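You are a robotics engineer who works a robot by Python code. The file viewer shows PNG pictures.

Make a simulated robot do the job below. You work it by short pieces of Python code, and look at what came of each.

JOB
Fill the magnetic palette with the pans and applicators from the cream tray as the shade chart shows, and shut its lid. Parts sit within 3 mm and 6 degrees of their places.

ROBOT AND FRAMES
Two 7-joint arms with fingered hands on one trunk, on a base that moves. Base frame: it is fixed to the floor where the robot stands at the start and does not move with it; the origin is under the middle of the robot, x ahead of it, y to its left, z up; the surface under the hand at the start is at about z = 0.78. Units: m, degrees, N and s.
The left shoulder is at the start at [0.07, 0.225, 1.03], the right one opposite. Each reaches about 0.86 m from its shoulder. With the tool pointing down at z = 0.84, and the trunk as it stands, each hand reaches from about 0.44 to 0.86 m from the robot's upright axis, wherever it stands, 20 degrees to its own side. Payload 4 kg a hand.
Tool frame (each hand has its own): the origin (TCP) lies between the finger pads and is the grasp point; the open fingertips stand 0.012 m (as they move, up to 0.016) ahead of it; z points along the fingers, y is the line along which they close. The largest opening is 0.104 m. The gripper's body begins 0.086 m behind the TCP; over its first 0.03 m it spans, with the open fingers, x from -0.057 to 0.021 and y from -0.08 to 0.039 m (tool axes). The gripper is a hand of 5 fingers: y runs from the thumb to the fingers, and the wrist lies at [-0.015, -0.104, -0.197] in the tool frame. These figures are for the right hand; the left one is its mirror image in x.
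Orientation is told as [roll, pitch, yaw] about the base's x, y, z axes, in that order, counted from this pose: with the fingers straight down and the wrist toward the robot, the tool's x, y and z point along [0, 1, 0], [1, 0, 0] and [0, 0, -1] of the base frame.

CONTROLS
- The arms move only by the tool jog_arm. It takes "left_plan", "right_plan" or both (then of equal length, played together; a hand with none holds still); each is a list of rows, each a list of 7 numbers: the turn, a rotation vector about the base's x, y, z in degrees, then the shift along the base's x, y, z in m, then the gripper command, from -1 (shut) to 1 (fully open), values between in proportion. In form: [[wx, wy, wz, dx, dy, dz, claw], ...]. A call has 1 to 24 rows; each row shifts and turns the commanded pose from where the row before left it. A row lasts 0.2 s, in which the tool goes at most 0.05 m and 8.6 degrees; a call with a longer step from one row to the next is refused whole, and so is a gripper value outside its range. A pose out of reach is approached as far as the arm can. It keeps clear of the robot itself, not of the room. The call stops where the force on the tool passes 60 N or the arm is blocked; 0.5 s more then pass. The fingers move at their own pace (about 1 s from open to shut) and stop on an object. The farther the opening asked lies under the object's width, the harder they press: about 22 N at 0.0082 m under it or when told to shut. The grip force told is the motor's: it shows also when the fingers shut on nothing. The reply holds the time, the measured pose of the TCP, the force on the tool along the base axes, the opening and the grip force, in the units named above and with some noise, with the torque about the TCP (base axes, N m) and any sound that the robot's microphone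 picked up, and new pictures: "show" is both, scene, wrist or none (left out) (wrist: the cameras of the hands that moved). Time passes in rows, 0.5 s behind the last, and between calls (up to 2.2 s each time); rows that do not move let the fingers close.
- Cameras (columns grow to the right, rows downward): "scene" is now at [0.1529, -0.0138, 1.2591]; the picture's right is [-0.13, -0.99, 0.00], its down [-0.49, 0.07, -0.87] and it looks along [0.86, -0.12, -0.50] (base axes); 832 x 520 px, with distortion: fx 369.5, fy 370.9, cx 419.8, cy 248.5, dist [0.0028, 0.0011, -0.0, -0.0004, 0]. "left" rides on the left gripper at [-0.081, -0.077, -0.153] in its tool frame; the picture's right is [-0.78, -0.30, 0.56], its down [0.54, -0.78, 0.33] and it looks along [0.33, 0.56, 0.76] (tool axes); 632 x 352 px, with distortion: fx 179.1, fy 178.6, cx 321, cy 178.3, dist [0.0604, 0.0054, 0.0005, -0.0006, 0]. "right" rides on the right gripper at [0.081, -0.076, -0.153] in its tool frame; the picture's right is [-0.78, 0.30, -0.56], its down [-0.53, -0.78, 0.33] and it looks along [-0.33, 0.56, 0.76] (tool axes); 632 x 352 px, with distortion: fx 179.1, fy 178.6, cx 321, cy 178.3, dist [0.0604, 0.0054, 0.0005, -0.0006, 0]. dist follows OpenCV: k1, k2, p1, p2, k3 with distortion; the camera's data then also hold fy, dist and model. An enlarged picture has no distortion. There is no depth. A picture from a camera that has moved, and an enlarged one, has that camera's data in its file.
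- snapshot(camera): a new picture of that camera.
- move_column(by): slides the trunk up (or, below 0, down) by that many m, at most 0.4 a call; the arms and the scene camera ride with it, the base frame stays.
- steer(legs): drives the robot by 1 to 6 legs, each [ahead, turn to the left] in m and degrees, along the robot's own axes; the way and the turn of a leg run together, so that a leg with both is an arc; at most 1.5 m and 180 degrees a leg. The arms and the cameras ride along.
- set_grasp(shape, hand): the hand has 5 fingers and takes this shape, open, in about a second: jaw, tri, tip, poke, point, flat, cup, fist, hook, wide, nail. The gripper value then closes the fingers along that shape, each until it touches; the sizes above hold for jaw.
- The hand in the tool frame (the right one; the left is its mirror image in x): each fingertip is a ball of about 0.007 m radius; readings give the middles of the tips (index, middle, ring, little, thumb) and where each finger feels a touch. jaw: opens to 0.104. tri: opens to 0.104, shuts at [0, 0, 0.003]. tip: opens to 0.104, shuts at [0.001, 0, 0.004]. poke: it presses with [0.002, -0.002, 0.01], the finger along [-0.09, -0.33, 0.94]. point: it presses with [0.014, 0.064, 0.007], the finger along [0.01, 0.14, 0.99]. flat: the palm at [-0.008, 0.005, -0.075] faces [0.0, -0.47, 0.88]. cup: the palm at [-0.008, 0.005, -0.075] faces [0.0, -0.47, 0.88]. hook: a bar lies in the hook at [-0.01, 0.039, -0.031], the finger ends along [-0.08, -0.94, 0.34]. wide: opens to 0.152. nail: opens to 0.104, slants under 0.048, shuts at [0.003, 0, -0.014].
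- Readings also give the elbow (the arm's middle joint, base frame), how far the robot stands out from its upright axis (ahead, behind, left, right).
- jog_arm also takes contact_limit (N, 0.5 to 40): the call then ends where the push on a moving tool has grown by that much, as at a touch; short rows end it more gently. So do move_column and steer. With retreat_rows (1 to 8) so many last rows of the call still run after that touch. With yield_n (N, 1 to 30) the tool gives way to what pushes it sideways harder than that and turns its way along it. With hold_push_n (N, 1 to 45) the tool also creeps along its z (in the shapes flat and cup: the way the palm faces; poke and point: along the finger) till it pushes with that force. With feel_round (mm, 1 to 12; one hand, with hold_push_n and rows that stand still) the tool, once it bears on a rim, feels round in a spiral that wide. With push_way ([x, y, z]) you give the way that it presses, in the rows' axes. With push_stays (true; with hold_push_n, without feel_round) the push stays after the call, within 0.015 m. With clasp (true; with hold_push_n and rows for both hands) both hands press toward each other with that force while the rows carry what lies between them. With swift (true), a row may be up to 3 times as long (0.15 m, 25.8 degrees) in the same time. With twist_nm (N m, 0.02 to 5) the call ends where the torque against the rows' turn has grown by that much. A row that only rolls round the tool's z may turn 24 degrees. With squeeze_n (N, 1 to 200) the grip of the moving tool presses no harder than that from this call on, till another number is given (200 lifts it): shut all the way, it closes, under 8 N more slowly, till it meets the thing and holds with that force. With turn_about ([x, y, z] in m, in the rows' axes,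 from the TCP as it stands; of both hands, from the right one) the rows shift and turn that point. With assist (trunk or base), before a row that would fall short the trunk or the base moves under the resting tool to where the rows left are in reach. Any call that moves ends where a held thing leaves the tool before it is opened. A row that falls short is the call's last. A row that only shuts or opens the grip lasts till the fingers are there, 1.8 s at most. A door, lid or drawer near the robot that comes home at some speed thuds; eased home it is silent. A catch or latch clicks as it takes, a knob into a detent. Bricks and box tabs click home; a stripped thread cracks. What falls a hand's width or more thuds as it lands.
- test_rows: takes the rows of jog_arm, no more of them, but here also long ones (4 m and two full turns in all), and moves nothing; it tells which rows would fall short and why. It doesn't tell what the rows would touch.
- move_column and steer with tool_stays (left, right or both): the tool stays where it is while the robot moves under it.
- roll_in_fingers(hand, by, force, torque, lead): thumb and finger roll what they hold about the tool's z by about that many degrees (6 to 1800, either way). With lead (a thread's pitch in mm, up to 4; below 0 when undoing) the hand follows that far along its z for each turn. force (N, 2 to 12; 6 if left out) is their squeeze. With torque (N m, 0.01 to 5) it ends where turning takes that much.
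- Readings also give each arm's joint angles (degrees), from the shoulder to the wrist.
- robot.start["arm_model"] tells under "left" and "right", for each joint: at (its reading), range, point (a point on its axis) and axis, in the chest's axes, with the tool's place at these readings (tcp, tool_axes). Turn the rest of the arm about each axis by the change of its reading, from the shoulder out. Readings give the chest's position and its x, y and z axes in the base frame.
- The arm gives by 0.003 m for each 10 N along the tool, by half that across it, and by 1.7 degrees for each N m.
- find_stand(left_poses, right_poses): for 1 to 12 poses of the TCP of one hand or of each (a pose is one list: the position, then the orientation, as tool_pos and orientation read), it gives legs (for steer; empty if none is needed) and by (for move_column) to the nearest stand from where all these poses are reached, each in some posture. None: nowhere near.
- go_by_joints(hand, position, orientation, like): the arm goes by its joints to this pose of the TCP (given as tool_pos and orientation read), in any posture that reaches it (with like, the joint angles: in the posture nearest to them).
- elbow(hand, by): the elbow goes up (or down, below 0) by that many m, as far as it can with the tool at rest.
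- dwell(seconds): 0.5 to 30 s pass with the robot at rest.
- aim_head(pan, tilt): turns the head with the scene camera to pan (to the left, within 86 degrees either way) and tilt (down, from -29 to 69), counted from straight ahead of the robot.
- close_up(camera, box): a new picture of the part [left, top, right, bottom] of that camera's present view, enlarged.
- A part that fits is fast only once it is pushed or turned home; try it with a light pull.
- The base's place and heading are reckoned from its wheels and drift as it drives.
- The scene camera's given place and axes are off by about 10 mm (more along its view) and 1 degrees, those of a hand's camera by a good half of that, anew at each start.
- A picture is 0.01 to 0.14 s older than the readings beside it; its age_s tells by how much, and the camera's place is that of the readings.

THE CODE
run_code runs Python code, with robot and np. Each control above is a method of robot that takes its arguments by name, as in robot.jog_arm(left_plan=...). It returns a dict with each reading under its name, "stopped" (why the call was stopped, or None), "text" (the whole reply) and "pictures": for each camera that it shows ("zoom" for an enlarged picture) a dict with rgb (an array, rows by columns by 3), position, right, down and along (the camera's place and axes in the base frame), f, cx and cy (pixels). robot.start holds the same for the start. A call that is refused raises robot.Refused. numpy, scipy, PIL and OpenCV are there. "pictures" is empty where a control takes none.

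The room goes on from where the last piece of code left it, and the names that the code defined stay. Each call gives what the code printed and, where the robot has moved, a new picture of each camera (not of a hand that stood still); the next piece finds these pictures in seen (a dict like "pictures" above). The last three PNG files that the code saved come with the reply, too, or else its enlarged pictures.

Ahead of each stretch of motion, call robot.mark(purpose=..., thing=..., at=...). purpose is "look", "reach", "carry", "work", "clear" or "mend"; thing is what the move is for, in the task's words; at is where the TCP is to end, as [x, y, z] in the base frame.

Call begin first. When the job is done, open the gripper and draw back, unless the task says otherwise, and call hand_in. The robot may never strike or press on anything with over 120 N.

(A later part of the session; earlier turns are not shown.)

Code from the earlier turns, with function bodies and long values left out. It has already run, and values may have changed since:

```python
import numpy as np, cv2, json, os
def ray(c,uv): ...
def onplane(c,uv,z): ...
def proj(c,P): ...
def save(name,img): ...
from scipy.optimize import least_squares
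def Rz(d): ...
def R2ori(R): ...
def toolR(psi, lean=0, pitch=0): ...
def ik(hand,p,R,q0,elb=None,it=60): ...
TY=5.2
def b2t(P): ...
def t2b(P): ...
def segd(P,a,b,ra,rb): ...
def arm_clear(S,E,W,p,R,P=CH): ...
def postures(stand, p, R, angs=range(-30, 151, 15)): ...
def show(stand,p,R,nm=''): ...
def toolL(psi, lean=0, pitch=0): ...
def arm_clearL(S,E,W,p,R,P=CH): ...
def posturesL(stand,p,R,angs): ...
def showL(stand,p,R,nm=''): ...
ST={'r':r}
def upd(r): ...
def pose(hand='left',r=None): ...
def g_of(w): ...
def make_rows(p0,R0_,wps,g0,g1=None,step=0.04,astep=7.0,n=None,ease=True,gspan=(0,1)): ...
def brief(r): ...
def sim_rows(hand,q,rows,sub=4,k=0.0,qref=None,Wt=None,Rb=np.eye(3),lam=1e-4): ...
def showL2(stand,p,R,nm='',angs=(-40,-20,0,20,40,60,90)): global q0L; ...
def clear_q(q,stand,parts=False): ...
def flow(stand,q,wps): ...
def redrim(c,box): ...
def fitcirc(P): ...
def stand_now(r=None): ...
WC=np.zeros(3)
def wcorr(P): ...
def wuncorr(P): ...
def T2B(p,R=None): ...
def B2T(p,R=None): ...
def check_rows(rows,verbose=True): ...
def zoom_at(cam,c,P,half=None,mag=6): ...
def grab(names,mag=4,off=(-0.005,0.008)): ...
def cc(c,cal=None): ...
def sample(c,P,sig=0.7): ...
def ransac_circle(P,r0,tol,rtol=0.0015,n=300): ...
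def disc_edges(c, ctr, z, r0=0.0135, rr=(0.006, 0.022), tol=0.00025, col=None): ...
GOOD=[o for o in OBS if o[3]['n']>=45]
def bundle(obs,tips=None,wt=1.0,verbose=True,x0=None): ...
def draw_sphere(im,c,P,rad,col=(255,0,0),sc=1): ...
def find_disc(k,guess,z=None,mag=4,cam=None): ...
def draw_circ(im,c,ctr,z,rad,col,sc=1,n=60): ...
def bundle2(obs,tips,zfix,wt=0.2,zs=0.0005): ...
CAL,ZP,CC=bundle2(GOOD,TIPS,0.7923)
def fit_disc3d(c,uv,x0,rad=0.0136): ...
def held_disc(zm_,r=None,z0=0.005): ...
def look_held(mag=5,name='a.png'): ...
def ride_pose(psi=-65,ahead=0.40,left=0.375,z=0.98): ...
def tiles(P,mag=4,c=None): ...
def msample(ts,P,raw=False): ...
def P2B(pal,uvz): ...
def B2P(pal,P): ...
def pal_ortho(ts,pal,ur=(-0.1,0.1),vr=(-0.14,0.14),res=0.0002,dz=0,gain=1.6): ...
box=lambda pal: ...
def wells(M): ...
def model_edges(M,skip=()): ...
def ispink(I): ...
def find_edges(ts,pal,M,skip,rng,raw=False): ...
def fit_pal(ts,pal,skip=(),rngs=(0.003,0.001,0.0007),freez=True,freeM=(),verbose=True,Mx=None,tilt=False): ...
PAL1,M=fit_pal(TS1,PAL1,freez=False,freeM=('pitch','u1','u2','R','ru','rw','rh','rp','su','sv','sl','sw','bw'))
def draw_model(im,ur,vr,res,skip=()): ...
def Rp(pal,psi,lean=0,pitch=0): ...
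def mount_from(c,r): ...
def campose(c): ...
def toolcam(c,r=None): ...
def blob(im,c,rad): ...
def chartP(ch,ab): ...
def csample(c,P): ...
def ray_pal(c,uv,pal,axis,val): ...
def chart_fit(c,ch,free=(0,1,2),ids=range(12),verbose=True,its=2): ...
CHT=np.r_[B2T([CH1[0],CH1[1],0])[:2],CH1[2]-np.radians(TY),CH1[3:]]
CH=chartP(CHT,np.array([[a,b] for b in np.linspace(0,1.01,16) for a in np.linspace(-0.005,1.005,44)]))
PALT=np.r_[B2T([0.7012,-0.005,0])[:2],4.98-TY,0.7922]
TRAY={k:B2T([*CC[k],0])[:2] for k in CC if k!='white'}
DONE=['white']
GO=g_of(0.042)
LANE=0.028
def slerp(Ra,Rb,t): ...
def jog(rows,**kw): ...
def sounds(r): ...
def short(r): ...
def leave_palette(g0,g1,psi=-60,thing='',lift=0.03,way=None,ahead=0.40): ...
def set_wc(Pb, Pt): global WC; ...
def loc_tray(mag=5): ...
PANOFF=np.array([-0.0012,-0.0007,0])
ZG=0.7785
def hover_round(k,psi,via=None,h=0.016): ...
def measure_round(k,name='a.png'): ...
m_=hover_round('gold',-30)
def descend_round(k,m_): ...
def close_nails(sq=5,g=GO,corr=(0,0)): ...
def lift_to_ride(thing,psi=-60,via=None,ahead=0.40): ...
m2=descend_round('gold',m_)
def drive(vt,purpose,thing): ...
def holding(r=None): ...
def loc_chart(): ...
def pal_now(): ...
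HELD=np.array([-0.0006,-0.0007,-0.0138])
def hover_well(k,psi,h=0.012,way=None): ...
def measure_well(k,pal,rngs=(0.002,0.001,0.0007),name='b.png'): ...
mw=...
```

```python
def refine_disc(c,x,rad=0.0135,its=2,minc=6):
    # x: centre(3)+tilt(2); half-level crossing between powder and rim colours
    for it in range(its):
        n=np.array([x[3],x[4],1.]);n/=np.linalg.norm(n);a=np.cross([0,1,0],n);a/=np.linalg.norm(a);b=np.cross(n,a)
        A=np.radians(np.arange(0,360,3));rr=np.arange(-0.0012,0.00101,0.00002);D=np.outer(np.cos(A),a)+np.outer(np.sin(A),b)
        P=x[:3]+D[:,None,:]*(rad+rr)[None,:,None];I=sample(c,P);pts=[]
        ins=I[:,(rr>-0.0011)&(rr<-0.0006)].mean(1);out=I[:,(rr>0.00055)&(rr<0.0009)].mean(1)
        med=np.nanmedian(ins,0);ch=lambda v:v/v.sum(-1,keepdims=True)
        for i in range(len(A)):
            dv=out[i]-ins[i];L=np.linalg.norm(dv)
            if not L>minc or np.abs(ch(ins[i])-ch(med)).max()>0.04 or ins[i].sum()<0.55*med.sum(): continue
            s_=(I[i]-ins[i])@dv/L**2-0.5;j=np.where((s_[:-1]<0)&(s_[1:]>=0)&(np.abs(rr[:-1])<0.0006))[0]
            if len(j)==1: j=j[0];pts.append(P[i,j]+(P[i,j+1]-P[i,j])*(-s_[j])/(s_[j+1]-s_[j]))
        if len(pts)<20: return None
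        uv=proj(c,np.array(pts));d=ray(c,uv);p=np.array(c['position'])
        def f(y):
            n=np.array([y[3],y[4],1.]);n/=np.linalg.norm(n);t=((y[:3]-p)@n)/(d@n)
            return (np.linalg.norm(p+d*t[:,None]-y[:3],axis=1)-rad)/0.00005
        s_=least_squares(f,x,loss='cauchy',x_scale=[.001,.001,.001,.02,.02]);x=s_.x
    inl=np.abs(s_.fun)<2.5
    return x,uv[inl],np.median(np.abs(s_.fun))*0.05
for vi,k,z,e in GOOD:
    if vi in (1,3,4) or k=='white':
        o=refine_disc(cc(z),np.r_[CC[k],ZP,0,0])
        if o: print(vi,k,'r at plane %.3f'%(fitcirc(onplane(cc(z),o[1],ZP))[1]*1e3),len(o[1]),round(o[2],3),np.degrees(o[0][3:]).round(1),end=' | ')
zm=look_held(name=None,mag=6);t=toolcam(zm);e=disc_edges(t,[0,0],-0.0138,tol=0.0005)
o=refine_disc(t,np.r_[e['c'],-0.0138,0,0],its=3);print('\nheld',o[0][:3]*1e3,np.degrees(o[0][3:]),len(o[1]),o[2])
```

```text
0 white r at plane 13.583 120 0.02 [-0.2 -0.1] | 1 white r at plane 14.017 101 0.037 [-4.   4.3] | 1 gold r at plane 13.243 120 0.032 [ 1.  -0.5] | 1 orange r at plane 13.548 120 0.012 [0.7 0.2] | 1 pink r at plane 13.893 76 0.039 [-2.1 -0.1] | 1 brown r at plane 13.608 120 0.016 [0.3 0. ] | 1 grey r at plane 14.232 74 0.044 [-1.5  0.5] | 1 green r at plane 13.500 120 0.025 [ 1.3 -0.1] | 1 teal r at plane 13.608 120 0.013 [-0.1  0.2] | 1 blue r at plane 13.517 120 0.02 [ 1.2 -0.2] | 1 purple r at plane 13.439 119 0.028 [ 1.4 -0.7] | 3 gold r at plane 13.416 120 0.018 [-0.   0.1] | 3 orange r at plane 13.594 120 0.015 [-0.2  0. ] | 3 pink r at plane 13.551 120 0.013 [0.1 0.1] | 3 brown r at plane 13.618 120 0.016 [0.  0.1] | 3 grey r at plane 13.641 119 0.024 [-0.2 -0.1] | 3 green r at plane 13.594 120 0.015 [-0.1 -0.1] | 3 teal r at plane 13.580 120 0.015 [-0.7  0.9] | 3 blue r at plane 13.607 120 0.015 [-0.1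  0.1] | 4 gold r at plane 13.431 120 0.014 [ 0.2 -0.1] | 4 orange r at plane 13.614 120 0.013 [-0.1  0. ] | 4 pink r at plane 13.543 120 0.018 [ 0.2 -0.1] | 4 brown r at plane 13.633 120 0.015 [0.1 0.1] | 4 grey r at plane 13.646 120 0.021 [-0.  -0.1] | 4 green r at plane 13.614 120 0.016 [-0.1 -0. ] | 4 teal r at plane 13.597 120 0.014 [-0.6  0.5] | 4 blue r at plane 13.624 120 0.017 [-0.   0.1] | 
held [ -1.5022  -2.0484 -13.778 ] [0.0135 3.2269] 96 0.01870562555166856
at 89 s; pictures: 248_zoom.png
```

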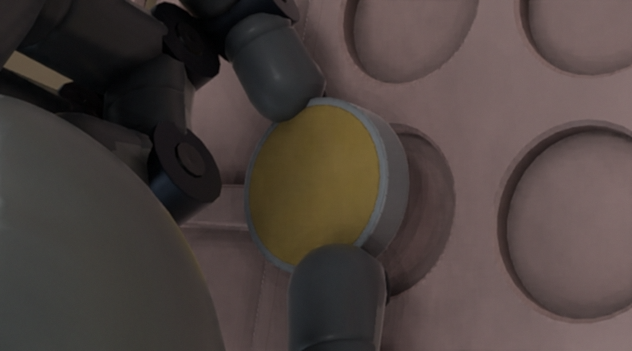

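```python
def held_round(zm,zprior=-0.0136):
    t=toolcam(zm);e=disc_edges(t,[-0.001,-0.001],-0.0136,tol=0.0005)
    x0=np.r_[e['c'] if e else [-0.001,-0.001],-0.0136,0,0]
    o=refine_disc(t,x0,rad=0.0136,its=3)
    if o is None: print('  held disc not found');return None
    x=o[0];zz_=np.clip(0.5*x[2]+0.5*zprior,zprior-0.0006,zprior+0.001);cam=t['position'];c=cam+(x[:3]-cam)*(zz_-cam[2])/(x[2]-cam[2])
    n=np.array([x[3],x[4],1.]);n/=np.linalg.norm(n);bot=c+0.007*n
    print('  held fit',(x[:3]*1e3).round(2),'tilt',np.degrees(x[3:]).round(1),'n',len(o[1]),'mad %.3f'%o[2],'bottom',(bot*1e3).round(2))
    return bot,n
def measure_well(k,pal,rngs=(0.002,0.001,0.0007),name='b.png'):
    ts=tiles(box(pal),mag=3.5);pal,_=fit_pal(ts,pal,skip=tuple(DONE)+(k,),rngs=rngs)
    zm=look_held(name=None,mag=6);save(name,cv2.resize(cv2.convertScaleAbs(zm['rgb'],alpha=1.4),None,fx=1.3,fy=1.3));res=held_round(zm)
    if res is None: return None
    pt,Rt=campose(ts[0]);err=np.r_[wells(M)[k],0]-B2P(pal,pt+Rt@res[0]);print('  pan->well mm',(err*1000).round(2));measure_well.ts=ts
    return pal,err
def seated(k,pal,name='a.png'):
    ts=tiles(box(pal),mag=3.5);pal,_=fit_pal(ts,pal,skip=tuple(DONE)+(k,),rngs=(0.002,0.001,0.0007),verbose=False)
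    c=robot.snapshot(camera='left')['pictures']['left'];w=P2B(pal,[*wells(M)[k],0.002]);zm=zoom_at('left',cc(c),w,mag=6)
    save(name,cv2.resize(cv2.convertScaleAbs(zm['rgb'],alpha=1.4),None,fx=1.3,fy=1.3))
    e=disc_edges(cc(zm),w,w[2],tol=0.0005);o=refine_disc(cc(zm),np.r_[e['c'] if e else w[:2],w[2],0,0],rad=0.0136,its=3)
    if o is None: print('  seated? no fit');return False
    flat=fitcirc(onplane(cc(zm),o[1],w[2]));off=B2P(pal,np.r_[flat[0],w[2]])[:2]-wells(M)[k];tilt=np.degrees(o[0][3:])
    print('  seated: offset mm',(off*1e3).round(2),'tilt',tilt.round(1),'height mm %.1f'%((o[0][2]-pal[3])*1e3))
    return np.linalg.norm(off)<0.0013 and np.linalg.norm(tilt)<2.0
def set_down(k,mw,gopen=g_of(0.036),tol=0.0007):
    pal,err=mw
    d=Rz(pal[2])@err;dz=d[2]+0.0025
    if dz<-0.002:
        r=jog([[0,0,0,d[0]*.7,d[1]*.7,dz*.6,-1],[0,0,0,d[0]*.3,d[1]*.3,dz*.4,-1]]);short(r)
        mw=measure_well(k,pal)
        if mw is None: return None
        pal,err=mw
    for it in range(3):
        d=Rz(pal[2])@err;dz=min(0,d[2]-0.0002)
        if it and np.linalg.norm(err[:2])<tol: break
        if np.linalg.norm(err[:2])>0.0015: dz=0 if it==0 else dz
        r=jog([[0,0,0,d[0],d[1],dz*.5,-1],[0,0,0,0,0,dz*.5,-1]],contact_limit=2.0);short(r)
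        mw=measure_well(k,pal)
        if mw is None: return None
        pal,err=mw
        if err[2]<-0.0015 and r['stopped'] is None: continue
        if np.linalg.norm(err[:2])<tol: break
    if np.linalg.norm(err[:2])>tol+0.0003 or err[2]<-0.002 or not holding(): print('not released');return mw
    robot.mark(purpose='clear',thing=k+' round pan in its well',at=pose()[0].tolist())
    r=jog([[0,0,0,0,0,0,gopen]]);short(r)
    ok=seated(k,pal);print('  SEATED' if ok else '  CHECK');return ok
mw=measure_well('gold',mw[0])
ok=set_down('gold',mw)
```

```text
pal [0.7056 0.0025 5.5031 0.7925] n 424 inl 386 mad mm 0.090
  held fit [ -0.86  -1.43 -12.73] tilt [0.  3.2] n 95 mad 0.019 bottom [-1.12 -1.29 -6.17]
  pan->well mm [ -1.44   1.24 -12.05]
  t 89.9 stop: None p [0.7146, 0.0641, 0.789] [0.0, 0.1, -54.7] F [0.9, -0.5, 0.9] w 0.023 q [-5.5, 31.0, 44.8, 66.8, 40.4, -51.8, -25.0] 
pal [0.7071 0.0022 5.4211 0.7925] n 421 inl 381 mad mm 0.083
  held fit [ -0.48  -1.6  -10.62] tilt [2.4 7.2] n 62 mad 0.020 bottom [-1.4  -1.85 -5.66]
  pan->well mm [ 0.82 -0.89 -2.43]
  t 90.7 stop: None p [0.716, 0.0624, 0.7861] [0.0, 0.2, -54.7] F [0.1, -0.2, -0.5] w 0.0226 q [-5.1, 31.2, 44.6, 65.9, 40.5, -51.4, -25.3] 
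pal [0.7062 0.0025 5.408  0.7923] n 415 inl 381 mad mm 0.088
  held fit [ -0.23  -0.21 -10.75] tilt [ 0.4 -0.2] n 24 mad 0.055 bottom [-1.3  -1.31 -5.6 ]
  pan->well mm [-0.31  0.29  0.27]
  t 92.0 stop: None p [0.7158, 0.0624, 0.7858] [0.0, 0.2, -54.7] F [0.1, 0.1, -0.8] w 0.0364 q [-5.1, 31.2, 44.6, 65.9, 40.5, -51.4, -25.3] 
  seated: offset mm [ 1.7  -0.16] tilt [-0.3 -0. ] height mm 2.4
  CHECK
at 92 s; pictures: scene, left, b.png, a.png
```

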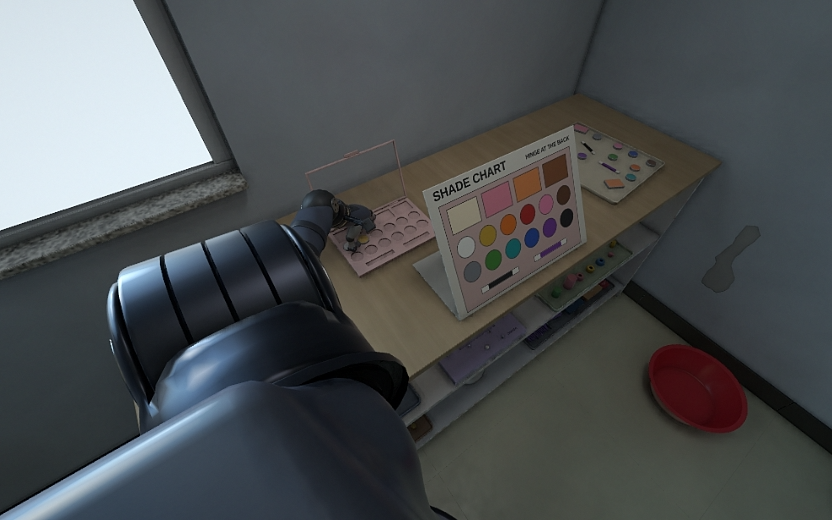

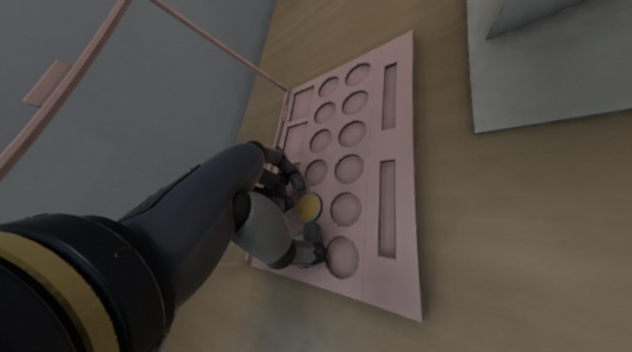

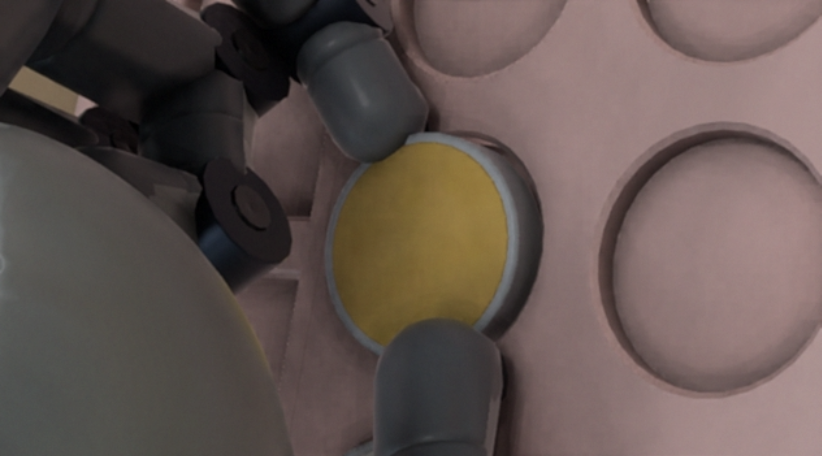

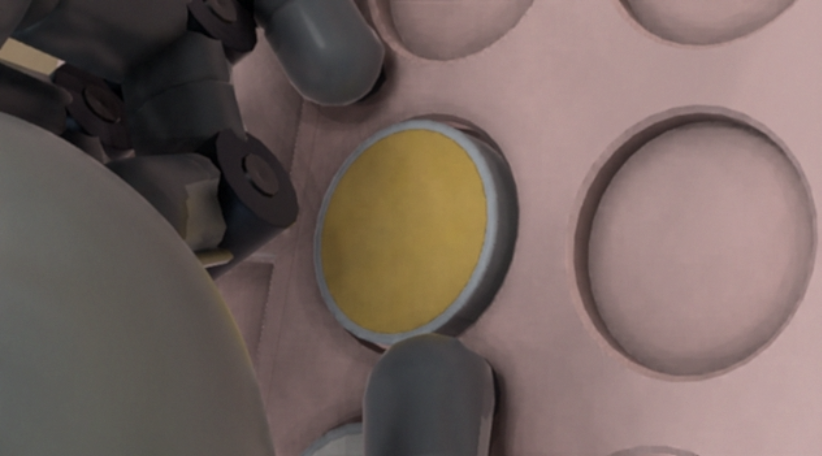

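```python
def seated(k,pal,name='a.png',H=0.0033):
    ts=tiles(box(pal),mag=3.5);pal,_=fit_pal(ts,pal,skip=tuple(DONE)+(k,),rngs=(0.002,0.001,0.0007),verbose=False)
    c=robot.snapshot(camera='left')['pictures']['left'];w=P2B(pal,[*wells(M)[k],H]);zm=zoom_at('left',cc(c),w,mag=6)
    save(name,cv2.resize(cv2.convertScaleAbs(zm['rgb'],alpha=1.4),None,fx=1.3,fy=1.3))
    e=disc_edges(cc(zm),w,w[2],tol=0.0005);o=refine_disc(cc(zm),np.r_[e['c'] if e else w[:2],w[2],0,0],rad=0.0136,its=3)
    if o is None: print('  seated? no fit');return False
    flat=fitcirc(onplane(cc(zm),o[1],w[2]));off=B2P(pal,np.r_[flat[0],w[2]])[:2]-wells(M)[k];tilt=np.degrees(o[0][3:])
    print('  seated: offset mm',(off*1e3).round(2),'tilt',tilt.round(1),'height mm %.1f'%((o[0][2]-pal[3])*1e3))
    return bool(np.linalg.norm(off)<0.0013 and np.linalg.norm(tilt)<2.0)
print(seated('gold',mw[0]))
DONE.append('gold')
PITCH=-2.0
def hover_round(k,psi,via=None,h=0.016):
    p0,R0_=pose();P,Rg=T2B([*TRAY[k],ZG+h],toolL(psi,0,PITCH));tg=P-Rg@(PANOFF+[0,0,-0.0136])*[1,1,0]
    mid=tg+(p0-tg)*np.array([0.15,0.15,0])+[0,0,0.06]
    rows=make_rows(p0,R0_,(via or [])+[(mid,slerp(R0_,Rg,0.9)),(tg,Rg)],GO);m=check_rows(rows)
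    if m<0.012: print('too tight');return None
    robot.mark(purpose='reach',thing=k+' round pan in the cream tray',at=(tg-[0,0,h]).tolist())
    r=jog(rows);short(r);return measure_round(k)
def measure_round(k,name='a.png'):
    c=robot.snapshot(camera='left')['pictures']['left'];P=T2B([*TRAY[k],ZP]);zm=zoom_at('left',cc(c),P,mag=5)
    save(name,cv2.convertScaleAbs(zm['rgb'],alpha=1.8))
    e=disc_edges(cc(zm),P,ZP)
    if e is None or e['n']<35: print('  pan not found',e and e['n']);return None
    pt,Rt=campose(zm);off=Rt.T@(np.r_[e['c'],ZP]-pt);d=(np.r_[e['c'],0]-Rt@(PANOFF+[0,0,-0.0136])-pt)[:2]
    print('  pan in tool mm',(off*1e3).round(1),'r',round(e['r']*1e3,2),'n',e['n'],'corr',(d*1e3).round(1));return d,off[2]
leave_palette(g_of(0.036),GO,thing='gold round pan in its well')
drive(-0.45,'reach','orange round pan in the cream tray')
loc_tray()
m_=hover_round('orange',-45)
```

```text
seated: offset mm [0.66 0.08] tilt [-0.3 -0. ] height mm 2.4
True
rows 12 clear [291. 151.  86.  78.  37.  98.] swivel end 17 q end [ -5.  14.  18. 134.   5. -98.  19.]
  t 94.9 stop: None p [0.4071, -0.0173, 0.9796] [0.2, -0.4, -54.7] F [-0.3, 0.2, 0.0] w 0.0417 q [-4.3, 12.8, 18.7, 134.6, 3.7, -98.0, 17.8] 
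drive from [  0.025   0.344 -90.367] leg 0.794 0.7 clear 52
  t 99.2 None stand [  0.019  -0.443 -89.567   1.3  ] w 0.0417 
  found ['teal', 'orange', 'blue', 'brown', 'green', 'red', 'black']
  stand [  0.0299  -0.4398 -89.8909] change [ 0.0107  0.0034 -0.3239] res mm [0.1 0.2 0.3 0.2 0.2 0.7 0.7]
rows 7 clear [ 77.  82. 249. 284. 334. 317.] swivel end 13 q end [ -5.   8.  22.  98.  -8. -61.  28.]
  t 101.1 stop: None p [0.5664, -0.8205, 0.7956] [0.1, -2.1, -39.3] F [0.5, -0.4, 0.0] w 0.0417 q [-7.7, 13.7, 16.6, 98.8, -6.4, -62.0, 35.5] 
  pan in tool mm [-0.1 -2.9  3.2] r 13.49 n 65 corr [-0.5  2. ]
at 101 s; pictures: scene, right, left, a.png
```

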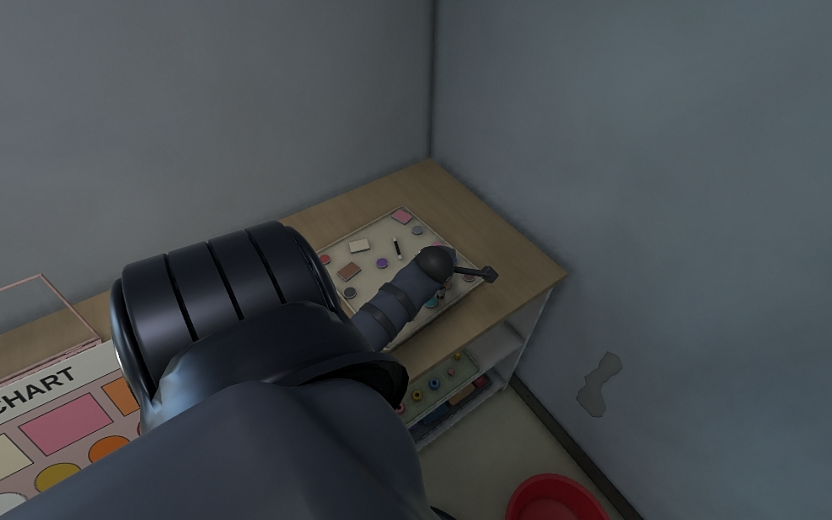

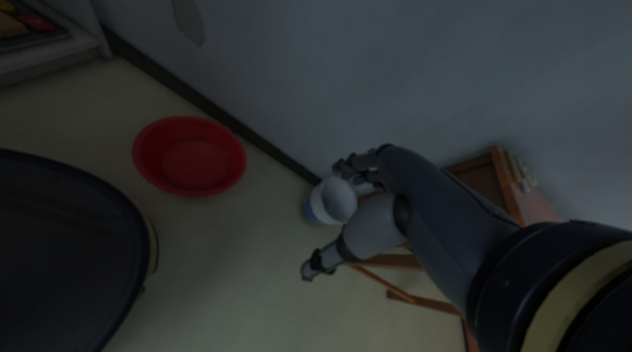

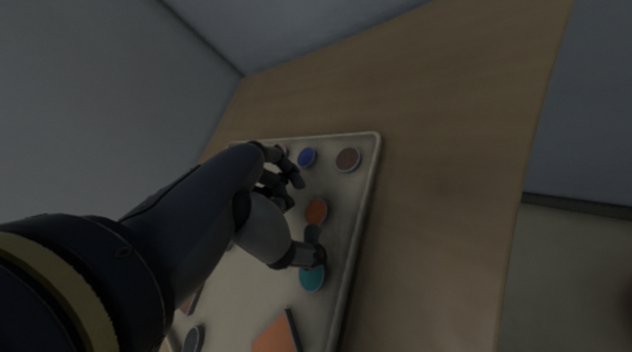

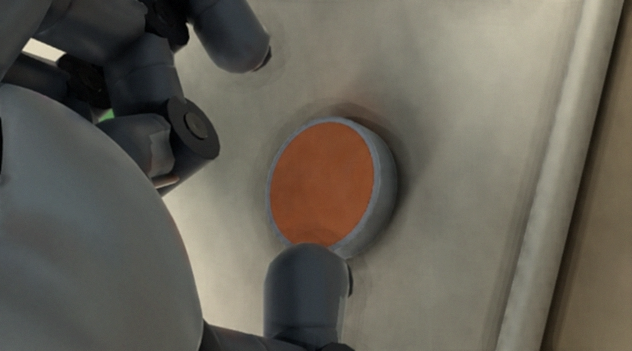

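```python
def pick_round(k,m_,push=3.5,**kw):
    m2=descend_round(k,m_)
    if m2 is None or np.linalg.norm(m2[0])>0.002 or m2[1]>-0.010: print('not closing');return False
    r=jog([[0,0,0,0,0,0,GO]]*2+[[0,0,0,0,0,0,-1]]*2,squeeze_n=5,hold_push_n=push);short(r);print('  tips',r['left_fingertips'][0],r['left_fingertips'][4],'touch',r.get('left_touch'))
    held_round(look_held(name=None,mag=6))
    if not holding(): return False
    lift_to_ride(k+' round pan to its well',**kw)
    zm=look_held(name='b.png',mag=6);res=held_round(zm)
    return holding() and (res is None or np.degrees(np.arccos(res[1][2]))<6)
ok=pick_round('orange',m_);print(ok,ST['r']['left_fingertips'])
```

```text
t 102.2 stop: None p [0.5657, -0.8195, 0.7786] [0.1, -2.1, -39.3] F [0.5, 0.0, 0.4] w 0.0417 q [-7.7, 13.2, 16.4, 96.0, -7.3, -59.0, 36.1] 
  pan in tool mm [ -1.6  -1.4 -13.4] r 13.5 n 72 corr [-0.8  0.2]
  t 104.3 stop: None p [0.5664, -0.8213, 0.7766] [0.1, -2.1, -39.3] F [-0.4, 2.6, 4.7] w 0.0245 q [-7.6, 13.1, 16.4, 95.6, -7.3, -58.8, 36.1] 
  tips [-0.003, 0.019, -0.014] [-0.0023, -0.021, -0.0156] touch [[-0.0026, 0.0133, -0.0124], None, None, None, [-0.0002, -0.017, -0.0108]]
  held fit [ -1.13  -0.57 -14.01] tilt [-0.1 -1.7] n 97 mad 0.016 bottom [-1.01 -0.65 -6.81]
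rows 9 clear [ 46.  51. 247. 282. 333. 316.] swivel end 24 q end [ -6.  20.  16. 134.   8. -98.  26.]
  t 106.6 stop: None p [0.4836, -0.7948, 0.9796] [-0.4, 0.0, -53.6] F [-0.4, 0.1, 0.2] w 0.0245 q [-6.7, 20.1, 16.5, 134.1, 8.2, -97.2, 26.0] 
  touch [[-0.002, 0.0137, -0.0128], None, None, None, [-0.0019, -0.0154, -0.0125]]
  held fit [ -1.16  -0.47 -13.59] tilt [ 0.1 -0.5] n 79 mad 0.044 bottom [-1.15 -0.53 -6.59]
True [[-0.003, 0.019, -0.014], [0.0078, -0.002, -0.0574], [0.0249, -0.0057, -0.0629], [0.0373, -0.0062, -0.0692], [-0.0023, -0.021, -0.0156]]
at 107 s; pictures: scene, left, a.png, b.png
```

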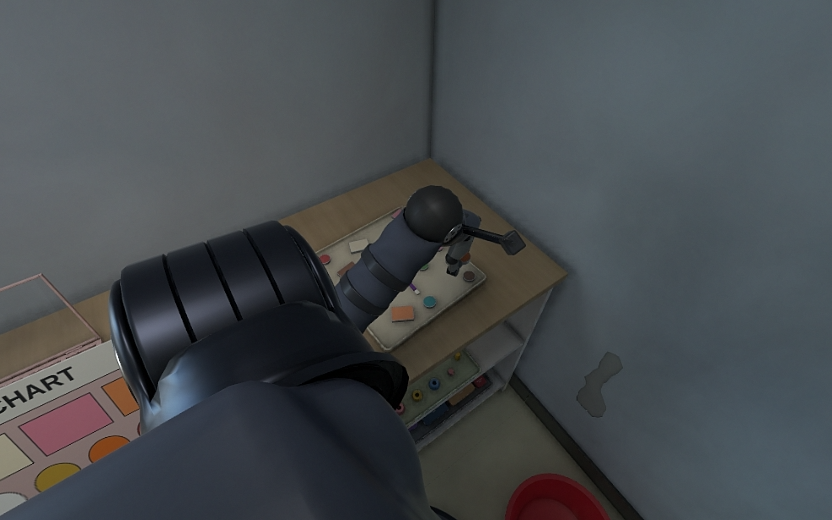

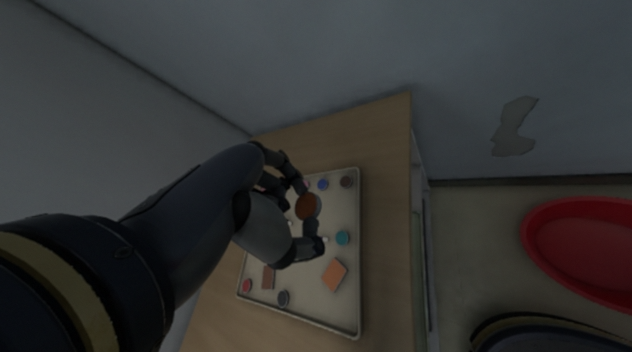

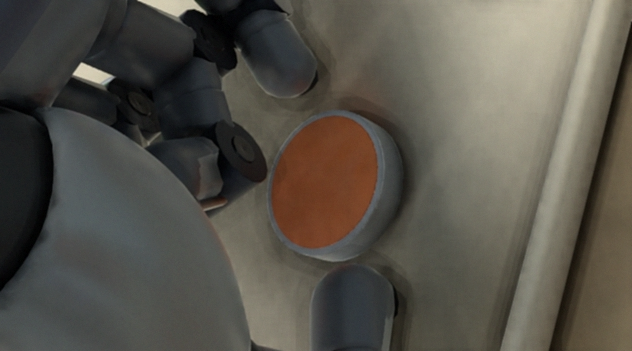

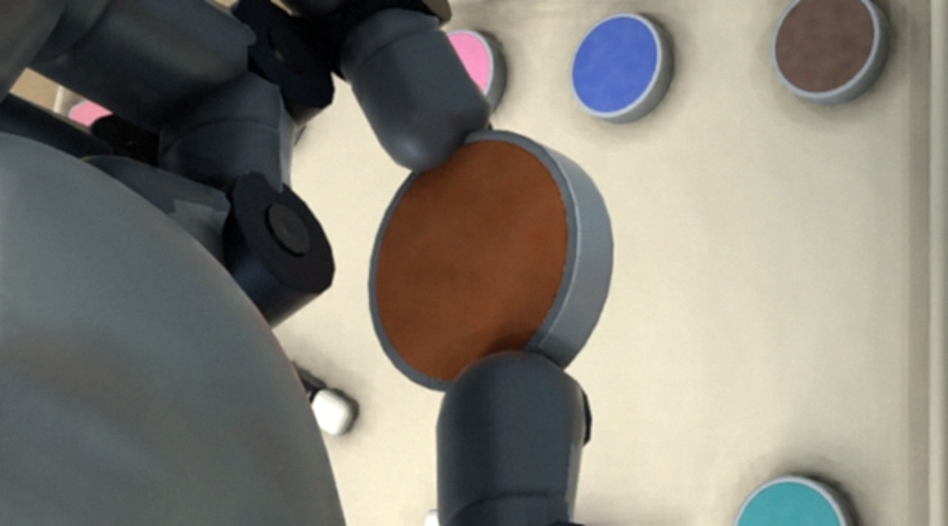

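```python
def set_down(k,mw,gopen=g_of(0.036),tol=0.0009):
    pal,err=mw
    if np.linalg.norm(err[:2])>0.003:   # large offset: correct it high up first
        d=Rz(pal[2])@err;r=jog([[0,0,0,d[0]*.7,d[1]*.7,-0.002,-1],[0,0,0,d[0]*.3,d[1]*.3,-0.002,-1]]);short(r)
        mw=measure_well(k,pal)
        if mw is None: return None
        pal,err=mw
    for it in range(3):
        d=Rz(pal[2])@err;dz=min(0,d[2]+(0.0008 if it==0 else 0))
        rows=[[0,0,0,d[0]*.8,d[1]*.8,dz*.35,-1],[0,0,0,d[0]*.2,d[1]*.2,dz*.4,-1],[0,0,0,0,0,dz*.25,-1]] if dz<-0.004 else [[0,0,0,d[0],d[1],dz,-1]]
        r=jog(rows,contact_limit=2.5);short(r)
        if not holding(): print('  pan left the fingers');break
        mw=measure_well(k,pal)
        if mw is None: return None
        pal,err=mw
        if np.linalg.norm(err[:2])<tol and (err[2]>-0.0022 or r['stopped']): break
    else:
        print('not released');return mw
    robot.mark(purpose='clear',thing=k+' round pan in its well',at=pose()[0].tolist())
    r=jog([[0,0,0,0,0,0,gopen]]);short(r)
    ok=seated(k,pal);print('  SEATED' if ok else '  CHECK');return ok
def place_round(k,vP,psi,way=None):
    global mw
    drive(vP,'carry',k+' round pan to its well')
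    if loc_chart() is None or not holding(): print('stop');return False
    mw=hover_well(k,psi,h=0.010,way=way)
    if mw is None: return False
    ok=set_down(k,mw)
    if ok is True: DONE.append(k)
    return ok
ok=place_round('orange',0.34,-60)
```

```text
drive from [  0.03   -0.44  -89.891] leg -0.78 0.0 clear 38
  t 110.8 None stand [  0.029   0.342 -89.591   1.298] w 0.0247 
  stand [  0.0248   0.3361 -89.5014] change [-0.0043 -0.0058  0.0895] res mm [0. 0.]
rows 12 clear [267. 125.  81.  50.  31.  91.] swivel end 38 q end [ -3.  37.  35.  63.  42. -49. -18.]
  t 113.7 stop: None p [0.7101, 0.0258, 0.7952] [0.0, -0.2, -54.5] F [1.1, 0.8, 0.0] w 0.0247 q [-3.2, 36.6, 34.5, 63.3, 42.2, -48.4, -17.8] 
pal [0.6991 0.003  5.5288 0.7914] n 400 inl 363 mad mm 0.052
  held fit [ -1.04  -0.3  -13.69] tilt [-0.  -1.5] n 99 mad 0.015 bottom [-1.01 -0.45 -6.65]
  pan->well mm [  1.16  -1.68 -10.74]
  t 114.6 stop: None p [0.7126, 0.0248, 0.7843] [0.1, 0.0, -54.4] F [0.4, 0.2, -0.5] w 0.0247 q [-1.8, 36.6, 33.7, 60.3, 42.8, -46.7, -19.5] 
pal [0.6997 0.0027 5.6092 0.7918] n 395 inl 353 mad mm 0.055
  held fit [ -1.03  -0.32 -13.69] tilt [ 0.  -1.4] n 99 mad 0.017 bottom [-1.   -0.47 -6.65]
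  pan->well mm [-0.83 -0.27 -0.74]
  t 115.9 stop: None p [0.7126, 0.0248, 0.7844] [0.1, -0.1, -54.4] F [0.0, 0.9, 0.2] w 0.0347 q [-1.8, 36.6, 33.8, 60.3, 42.8, -46.7, -19.4] 
  seated: offset mm [0.67 0.34] tilt [-0.1  0.1] height mm 2.6
  SEATED
at 116 s; pictures: scene, right, left, b.png, a.png
```

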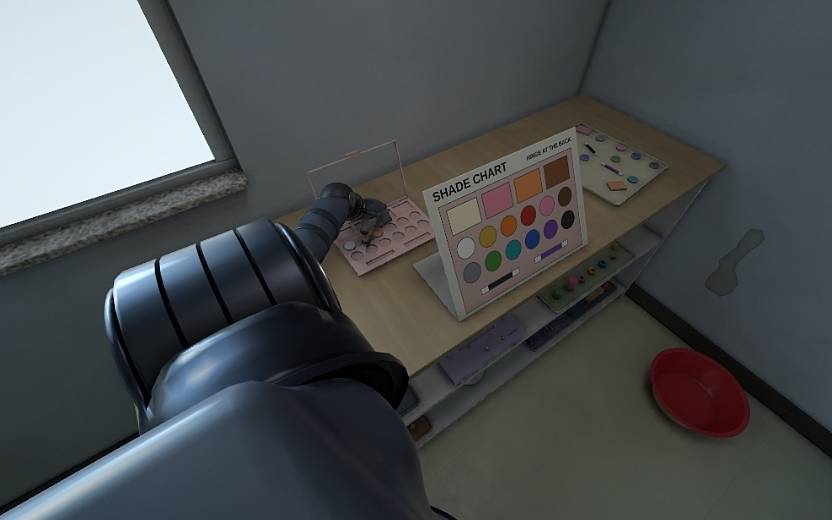

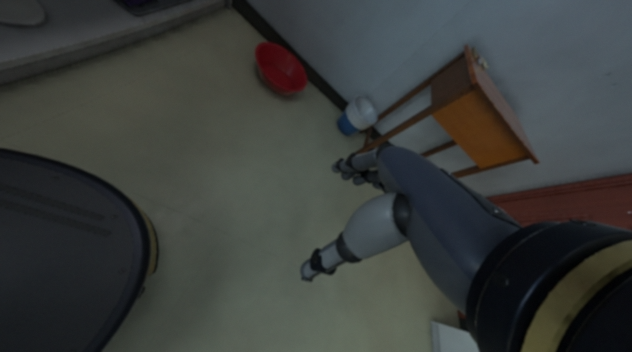

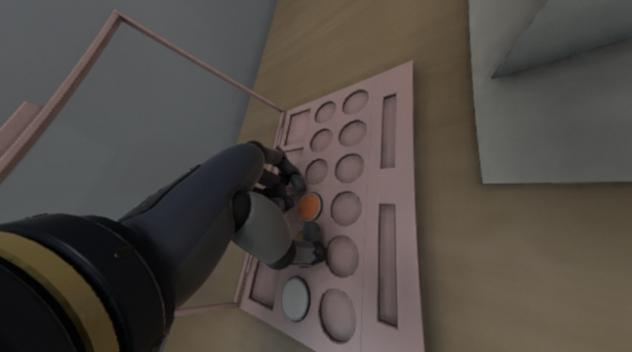

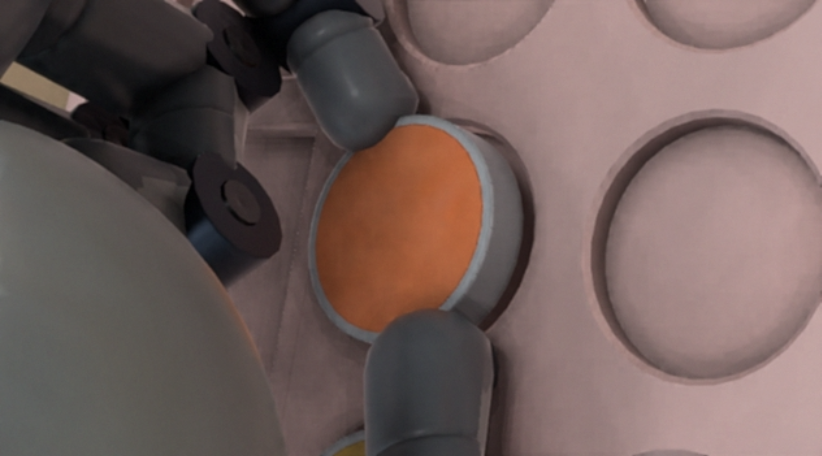

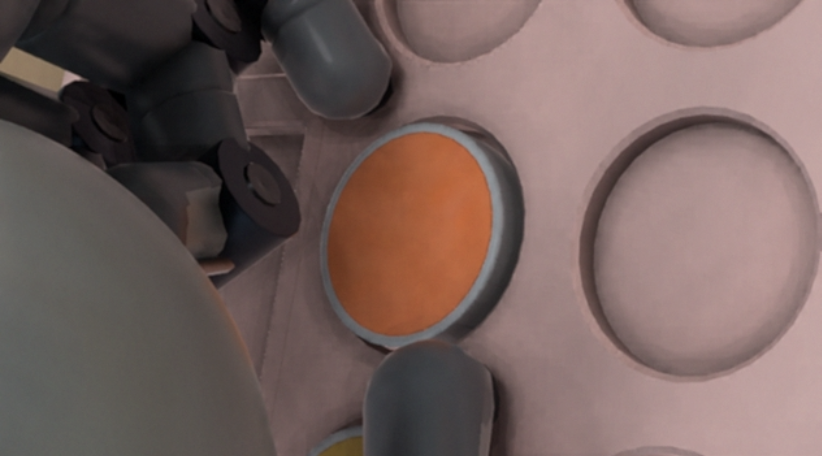

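```python
leave_palette(g_of(0.036),GO,thing='orange round pan in its well')
drive(-0.47,'reach','red round pan in the cream tray')
loc_tray()
def tray_ortho(ts,ur,vr,res=0.0002,z=None,gain=1.5):
    U,V=np.meshgrid(np.arange(ur[1],ur[0],-res),np.arange(vr[1],vr[0],-res),indexing='ij')
    im=np.clip(np.nan_to_num(msample(ts,T2B(np.stack([U,V,np.full(U.shape,ZP if z is None else z)],-1))))*gain,0,255).astype(np.uint8)
    for u in np.arange(np.ceil(ur[0]*100)/100,ur[1],0.01):
        for v in np.arange(np.ceil(vr[0]*100)/100,vr[1],0.01): cv2.circle(im,(int(round((vr[1]-v)/res)),int(round((ur[1]-u)/res))),1,(255,0,0) if (round(u*100)%5 or round(v*100)%5) else (0,0,255),-1 if (round(u*100)%5 or round(v*100)%5) else 3)
    return im
ts=tiles(T2B([[0.77,-0.63,ZP],[0.77,-0.80,ZP],[0.55,-0.80,ZP],[0.55,-0.63,ZP]]),mag=6)
save('a.png',tray_ortho(ts,(0.55,0.78),(-0.82,-0.62)))
save('b.png',tray_ortho([Z5left],(0.55,0.78),(-0.82,-0.62)))
```

```text
rows 13 clear [270. 130.  83.  54.  33.  93.] swivel end 27 q end [ -8.  23.  16. 135.  10. -97.  28.]
  t 119.1 stop: None p [0.4039, -0.0174, 0.9821] [-0.1, 0.2, -53.6] F [-0.3, 0.6, 0.9] w 0.041 q [-7.2, 22.3, 15.8, 134.8, 9.6, -97.7, 27.9] 
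drive from [  0.025   0.336 -89.501] leg 0.806 -0.5 clear 40
  t 123.2 None stand [  0.029  -0.476 -89.901   1.3  ] w 0.041 
  found ['teal', 'blue', 'brown', 'green', 'red', 'pink', 'black']
  stand [  0.0278  -0.4719 -90.2528] change [-0.0016  0.004  -0.3514] res mm [1.7 0.3 0.4 0.3 0.2 0.3 1. ]
at 123 s; pictures: scene, right, left, a.png, b.png
```

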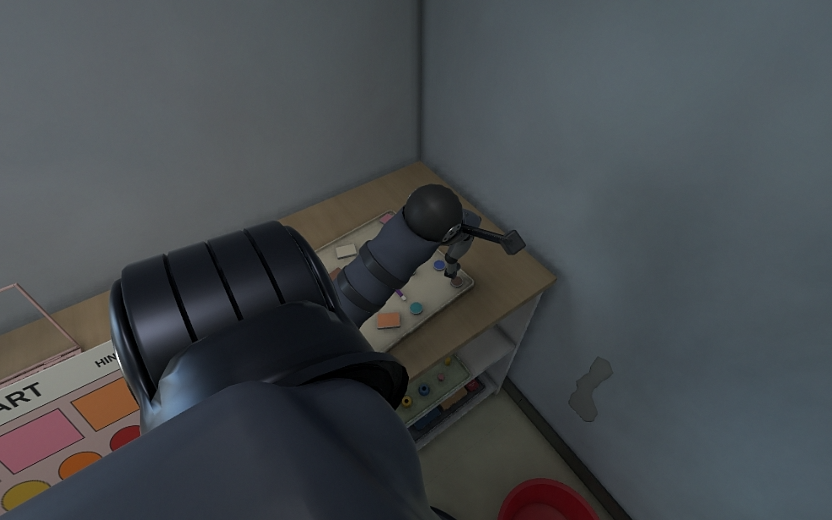

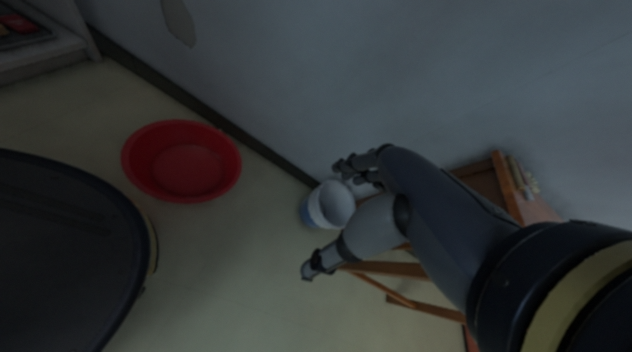

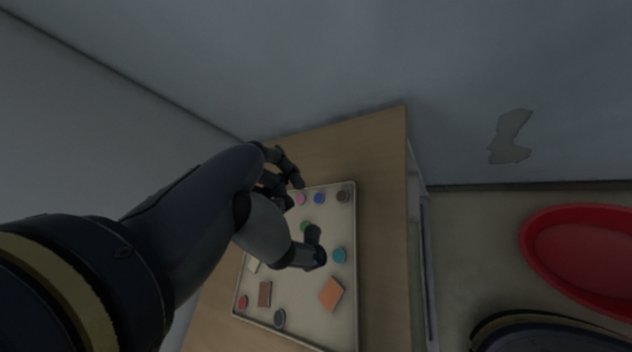

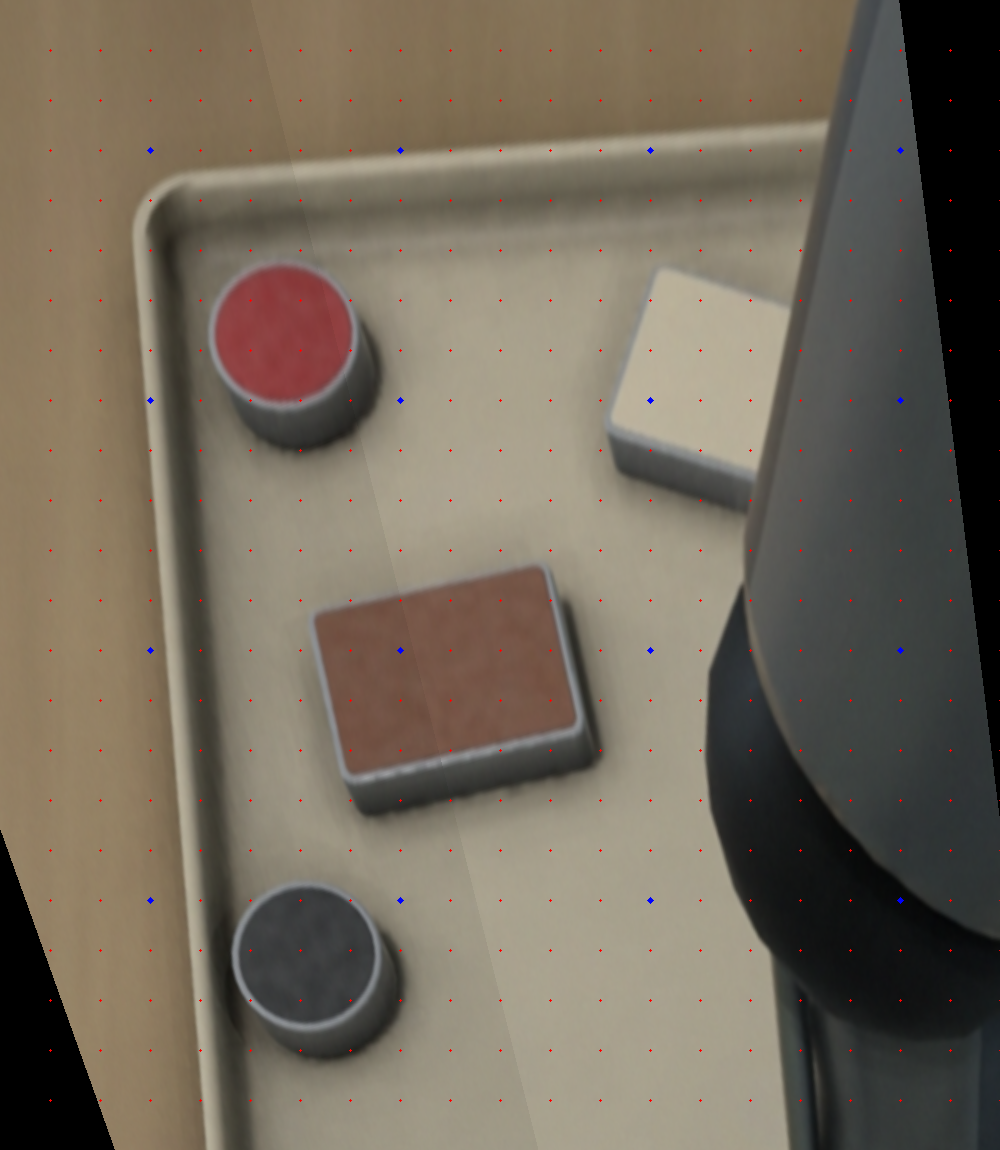

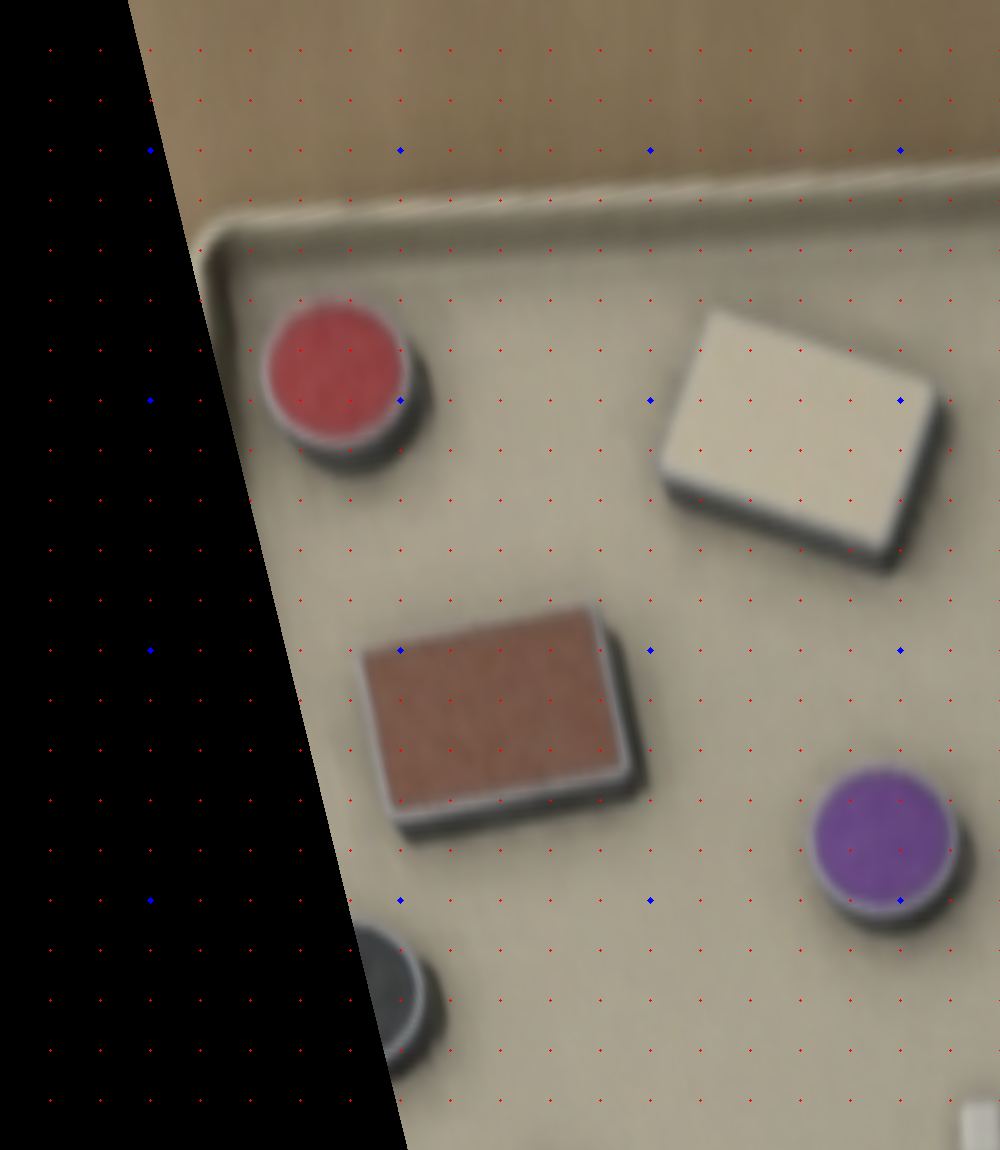

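```python
st=stand_now();print(st)
q=ST['r']['left_joint angles']
tgt=np.r_[TRAY['red'],0.7785]
showL2(st,tgt,toolL(-30,0,PITCH),'red',angs=(-20,-10,0,10,20,30,40))
for nm,via in (('direct',[]),('via',[([0.60,-0.78,0.90],toolL(-35))]),('via2',[([0.66,-0.80,0.88],toolL(-20))])):
    Q,c,s_,e,n=flow(st,q,via+[(tgt+[0,0,0.05],toolL(-30)),(tgt,toolL(-30))]);print(nm,c,s_,Q[-1].round(),[(round(clear_q(x,st)[0]*1e3),round(clear_q(x,st)[1])) for x in Q])
for sw in (6,15):
    q2=posturesL(st,B2T(pose()[0]),B2T(*pose())[1],[sw])[1][0][1]
    Q,c,s_,e,n=flow(st,q2,[(tgt+[0,0,0.05],toolL(-30)),(tgt,toolL(-30))]);print(sw,c,s_,[(round(x[1])) for x in Q])
```

```text
[np.float64(0.02778340510366227), np.float64(-0.4718772826080249), np.float64(-90.25279774329469), 1.2997]
     red d=0.500    60    45    29    12    -5   -19   -33 [  1.   8.  80.  85.  15. -57. -24.]
direct -0.029762579392782047 37.21817280623089 [-21.  18.  57.  84.  24. -50.   6.] [(39, 28), (39, 31), (41, 34), (44, 36), (44, 38), (33, 39), (20, 40), (7, 40), (-6, 41), (-15, 41), (-23, 40), (-27, 39), (-28, 38), (-28, 37), (-29, 37), (-30, 37)]
via -0.038806976043908925 44.85727553596658 [-25.  21.  52.  84.  25. -48.  13.] [(42, 27), (42, 28), (43, 30), (46, 32), (48, 33), (46, 34), (35, 36), (16, 39), (-8, 43), (-28, 45), (-36, 45), (-38, 45), (-39, 45)]
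via2 -0.04038576750196983 45.98436004908239 [-26.  22.  52.  84.  25. -48.  14.] [(42, 27), (38, 28), (36, 29), (35, 29), (34, 29), (34, 29), (34, 29), (35, 28), (21, 32), (0, 38), (-24, 44), (-37, 46), (-39, 46), (-40, 46)]
6 -0.0022597371660985008 18.81686752682417 [7, 8, 10, 11, 12, 13, 14, 14, 15, 15, 15, 15, 14, 13, 13, 13]
15 -0.015449425000667774 27.20630657585557 [14, 15, 16, 16, 16, 17, 17, 17, 18, 18, 18, 17, 16, 16, 15, 15]
at 123 s; pictures: none, as the robot has not moved
```

```python
def arm_clearL(S,E,W,p,R,P=None):
    P=CH
    palm=p+R@np.array([0.017,-0.02,-0.09]); camc=p+R@np.array([-0.087,-0.087,-0.168])
    return [segd(P,S,E,0.062,0.055),segd(P,E,W,0.055,0.042),segd(P,W,palm,0.045,0.045),segd(P,camc,W,0.03,0.015)]
GN=g_of(0.033)
p0,R0_=pose();pm,Rm=T2B([0.585,-0.735,0.875],toolL(-38,0,PITCH))
rows=make_rows(p0,R0_,[(pm,Rm)],GO,GN);m=check_rows(rows)
robot.mark(purpose='reach',thing='red round pan in the cream tray',at=T2B([*TRAY['red'],ZG]).tolist())
if m>0.025:
    r=jog(rows);short(r)
    r=upd(robot.elbow(hand='left',by=-0.06));short(r);print(clear_q(r['left_joint angles'],stand_now(),True))
    Q,c,s_,e,n=flow(stand_now(),r['left_joint angles'],[(tgt+[0,0,0.05],toolL(-30)),(tgt,toolL(-30))]);print(c,s_,Q[-1].round())
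    loc_tray()
```

```text
rows 8 clear [ 47.  39. 116. 146. 240. 205.] swivel end 42 q end [-31.  15.  45. 118.  16. -66.  25.]
  t 125.8 stop: None p [0.6577, -0.668, 0.8757] [-0.4, -2.1, -31.9] F [0.6, 0.2, 0.9] w 0.0327 q [-30.8, 14.3, 45.0, 118.2, 16.5, -65.6, 24.1] 
  t 126.9 stop: None p [0.6569, -0.669, 0.8758] [-0.3, -2.3, -32.0] F [-0.3, 0.7, 0.5] w 0.0327 q [-13.9, 0.9, 57.3, 118.0, 13.1, -71.4, 0.4] 
(array([0.1293, 0.0769, 0.1165, 0.1465, 0.2407, 0.2052]), np.float64(15.812810271771083), array([ 0.2749, -0.4736,  0.9781]))
-0.001555397615496168 21.900934103093956 [-12.  13.  66.  84.  20. -54.  -6.]
  found ['teal', 'blue', 'brown', 'green', 'pink', 'purple', 'grey', 'black']
  stand [  0.0278  -0.4705 -90.1758] change [-0.      0.0009  0.077 ] res mm [1.9 0.3 0.2 0.3 0.3 0.3 0.3 1.2]
at 127 s; pictures: scene, left, 399_zoom.png, 400_zoom.png, 401_zoom.png
```

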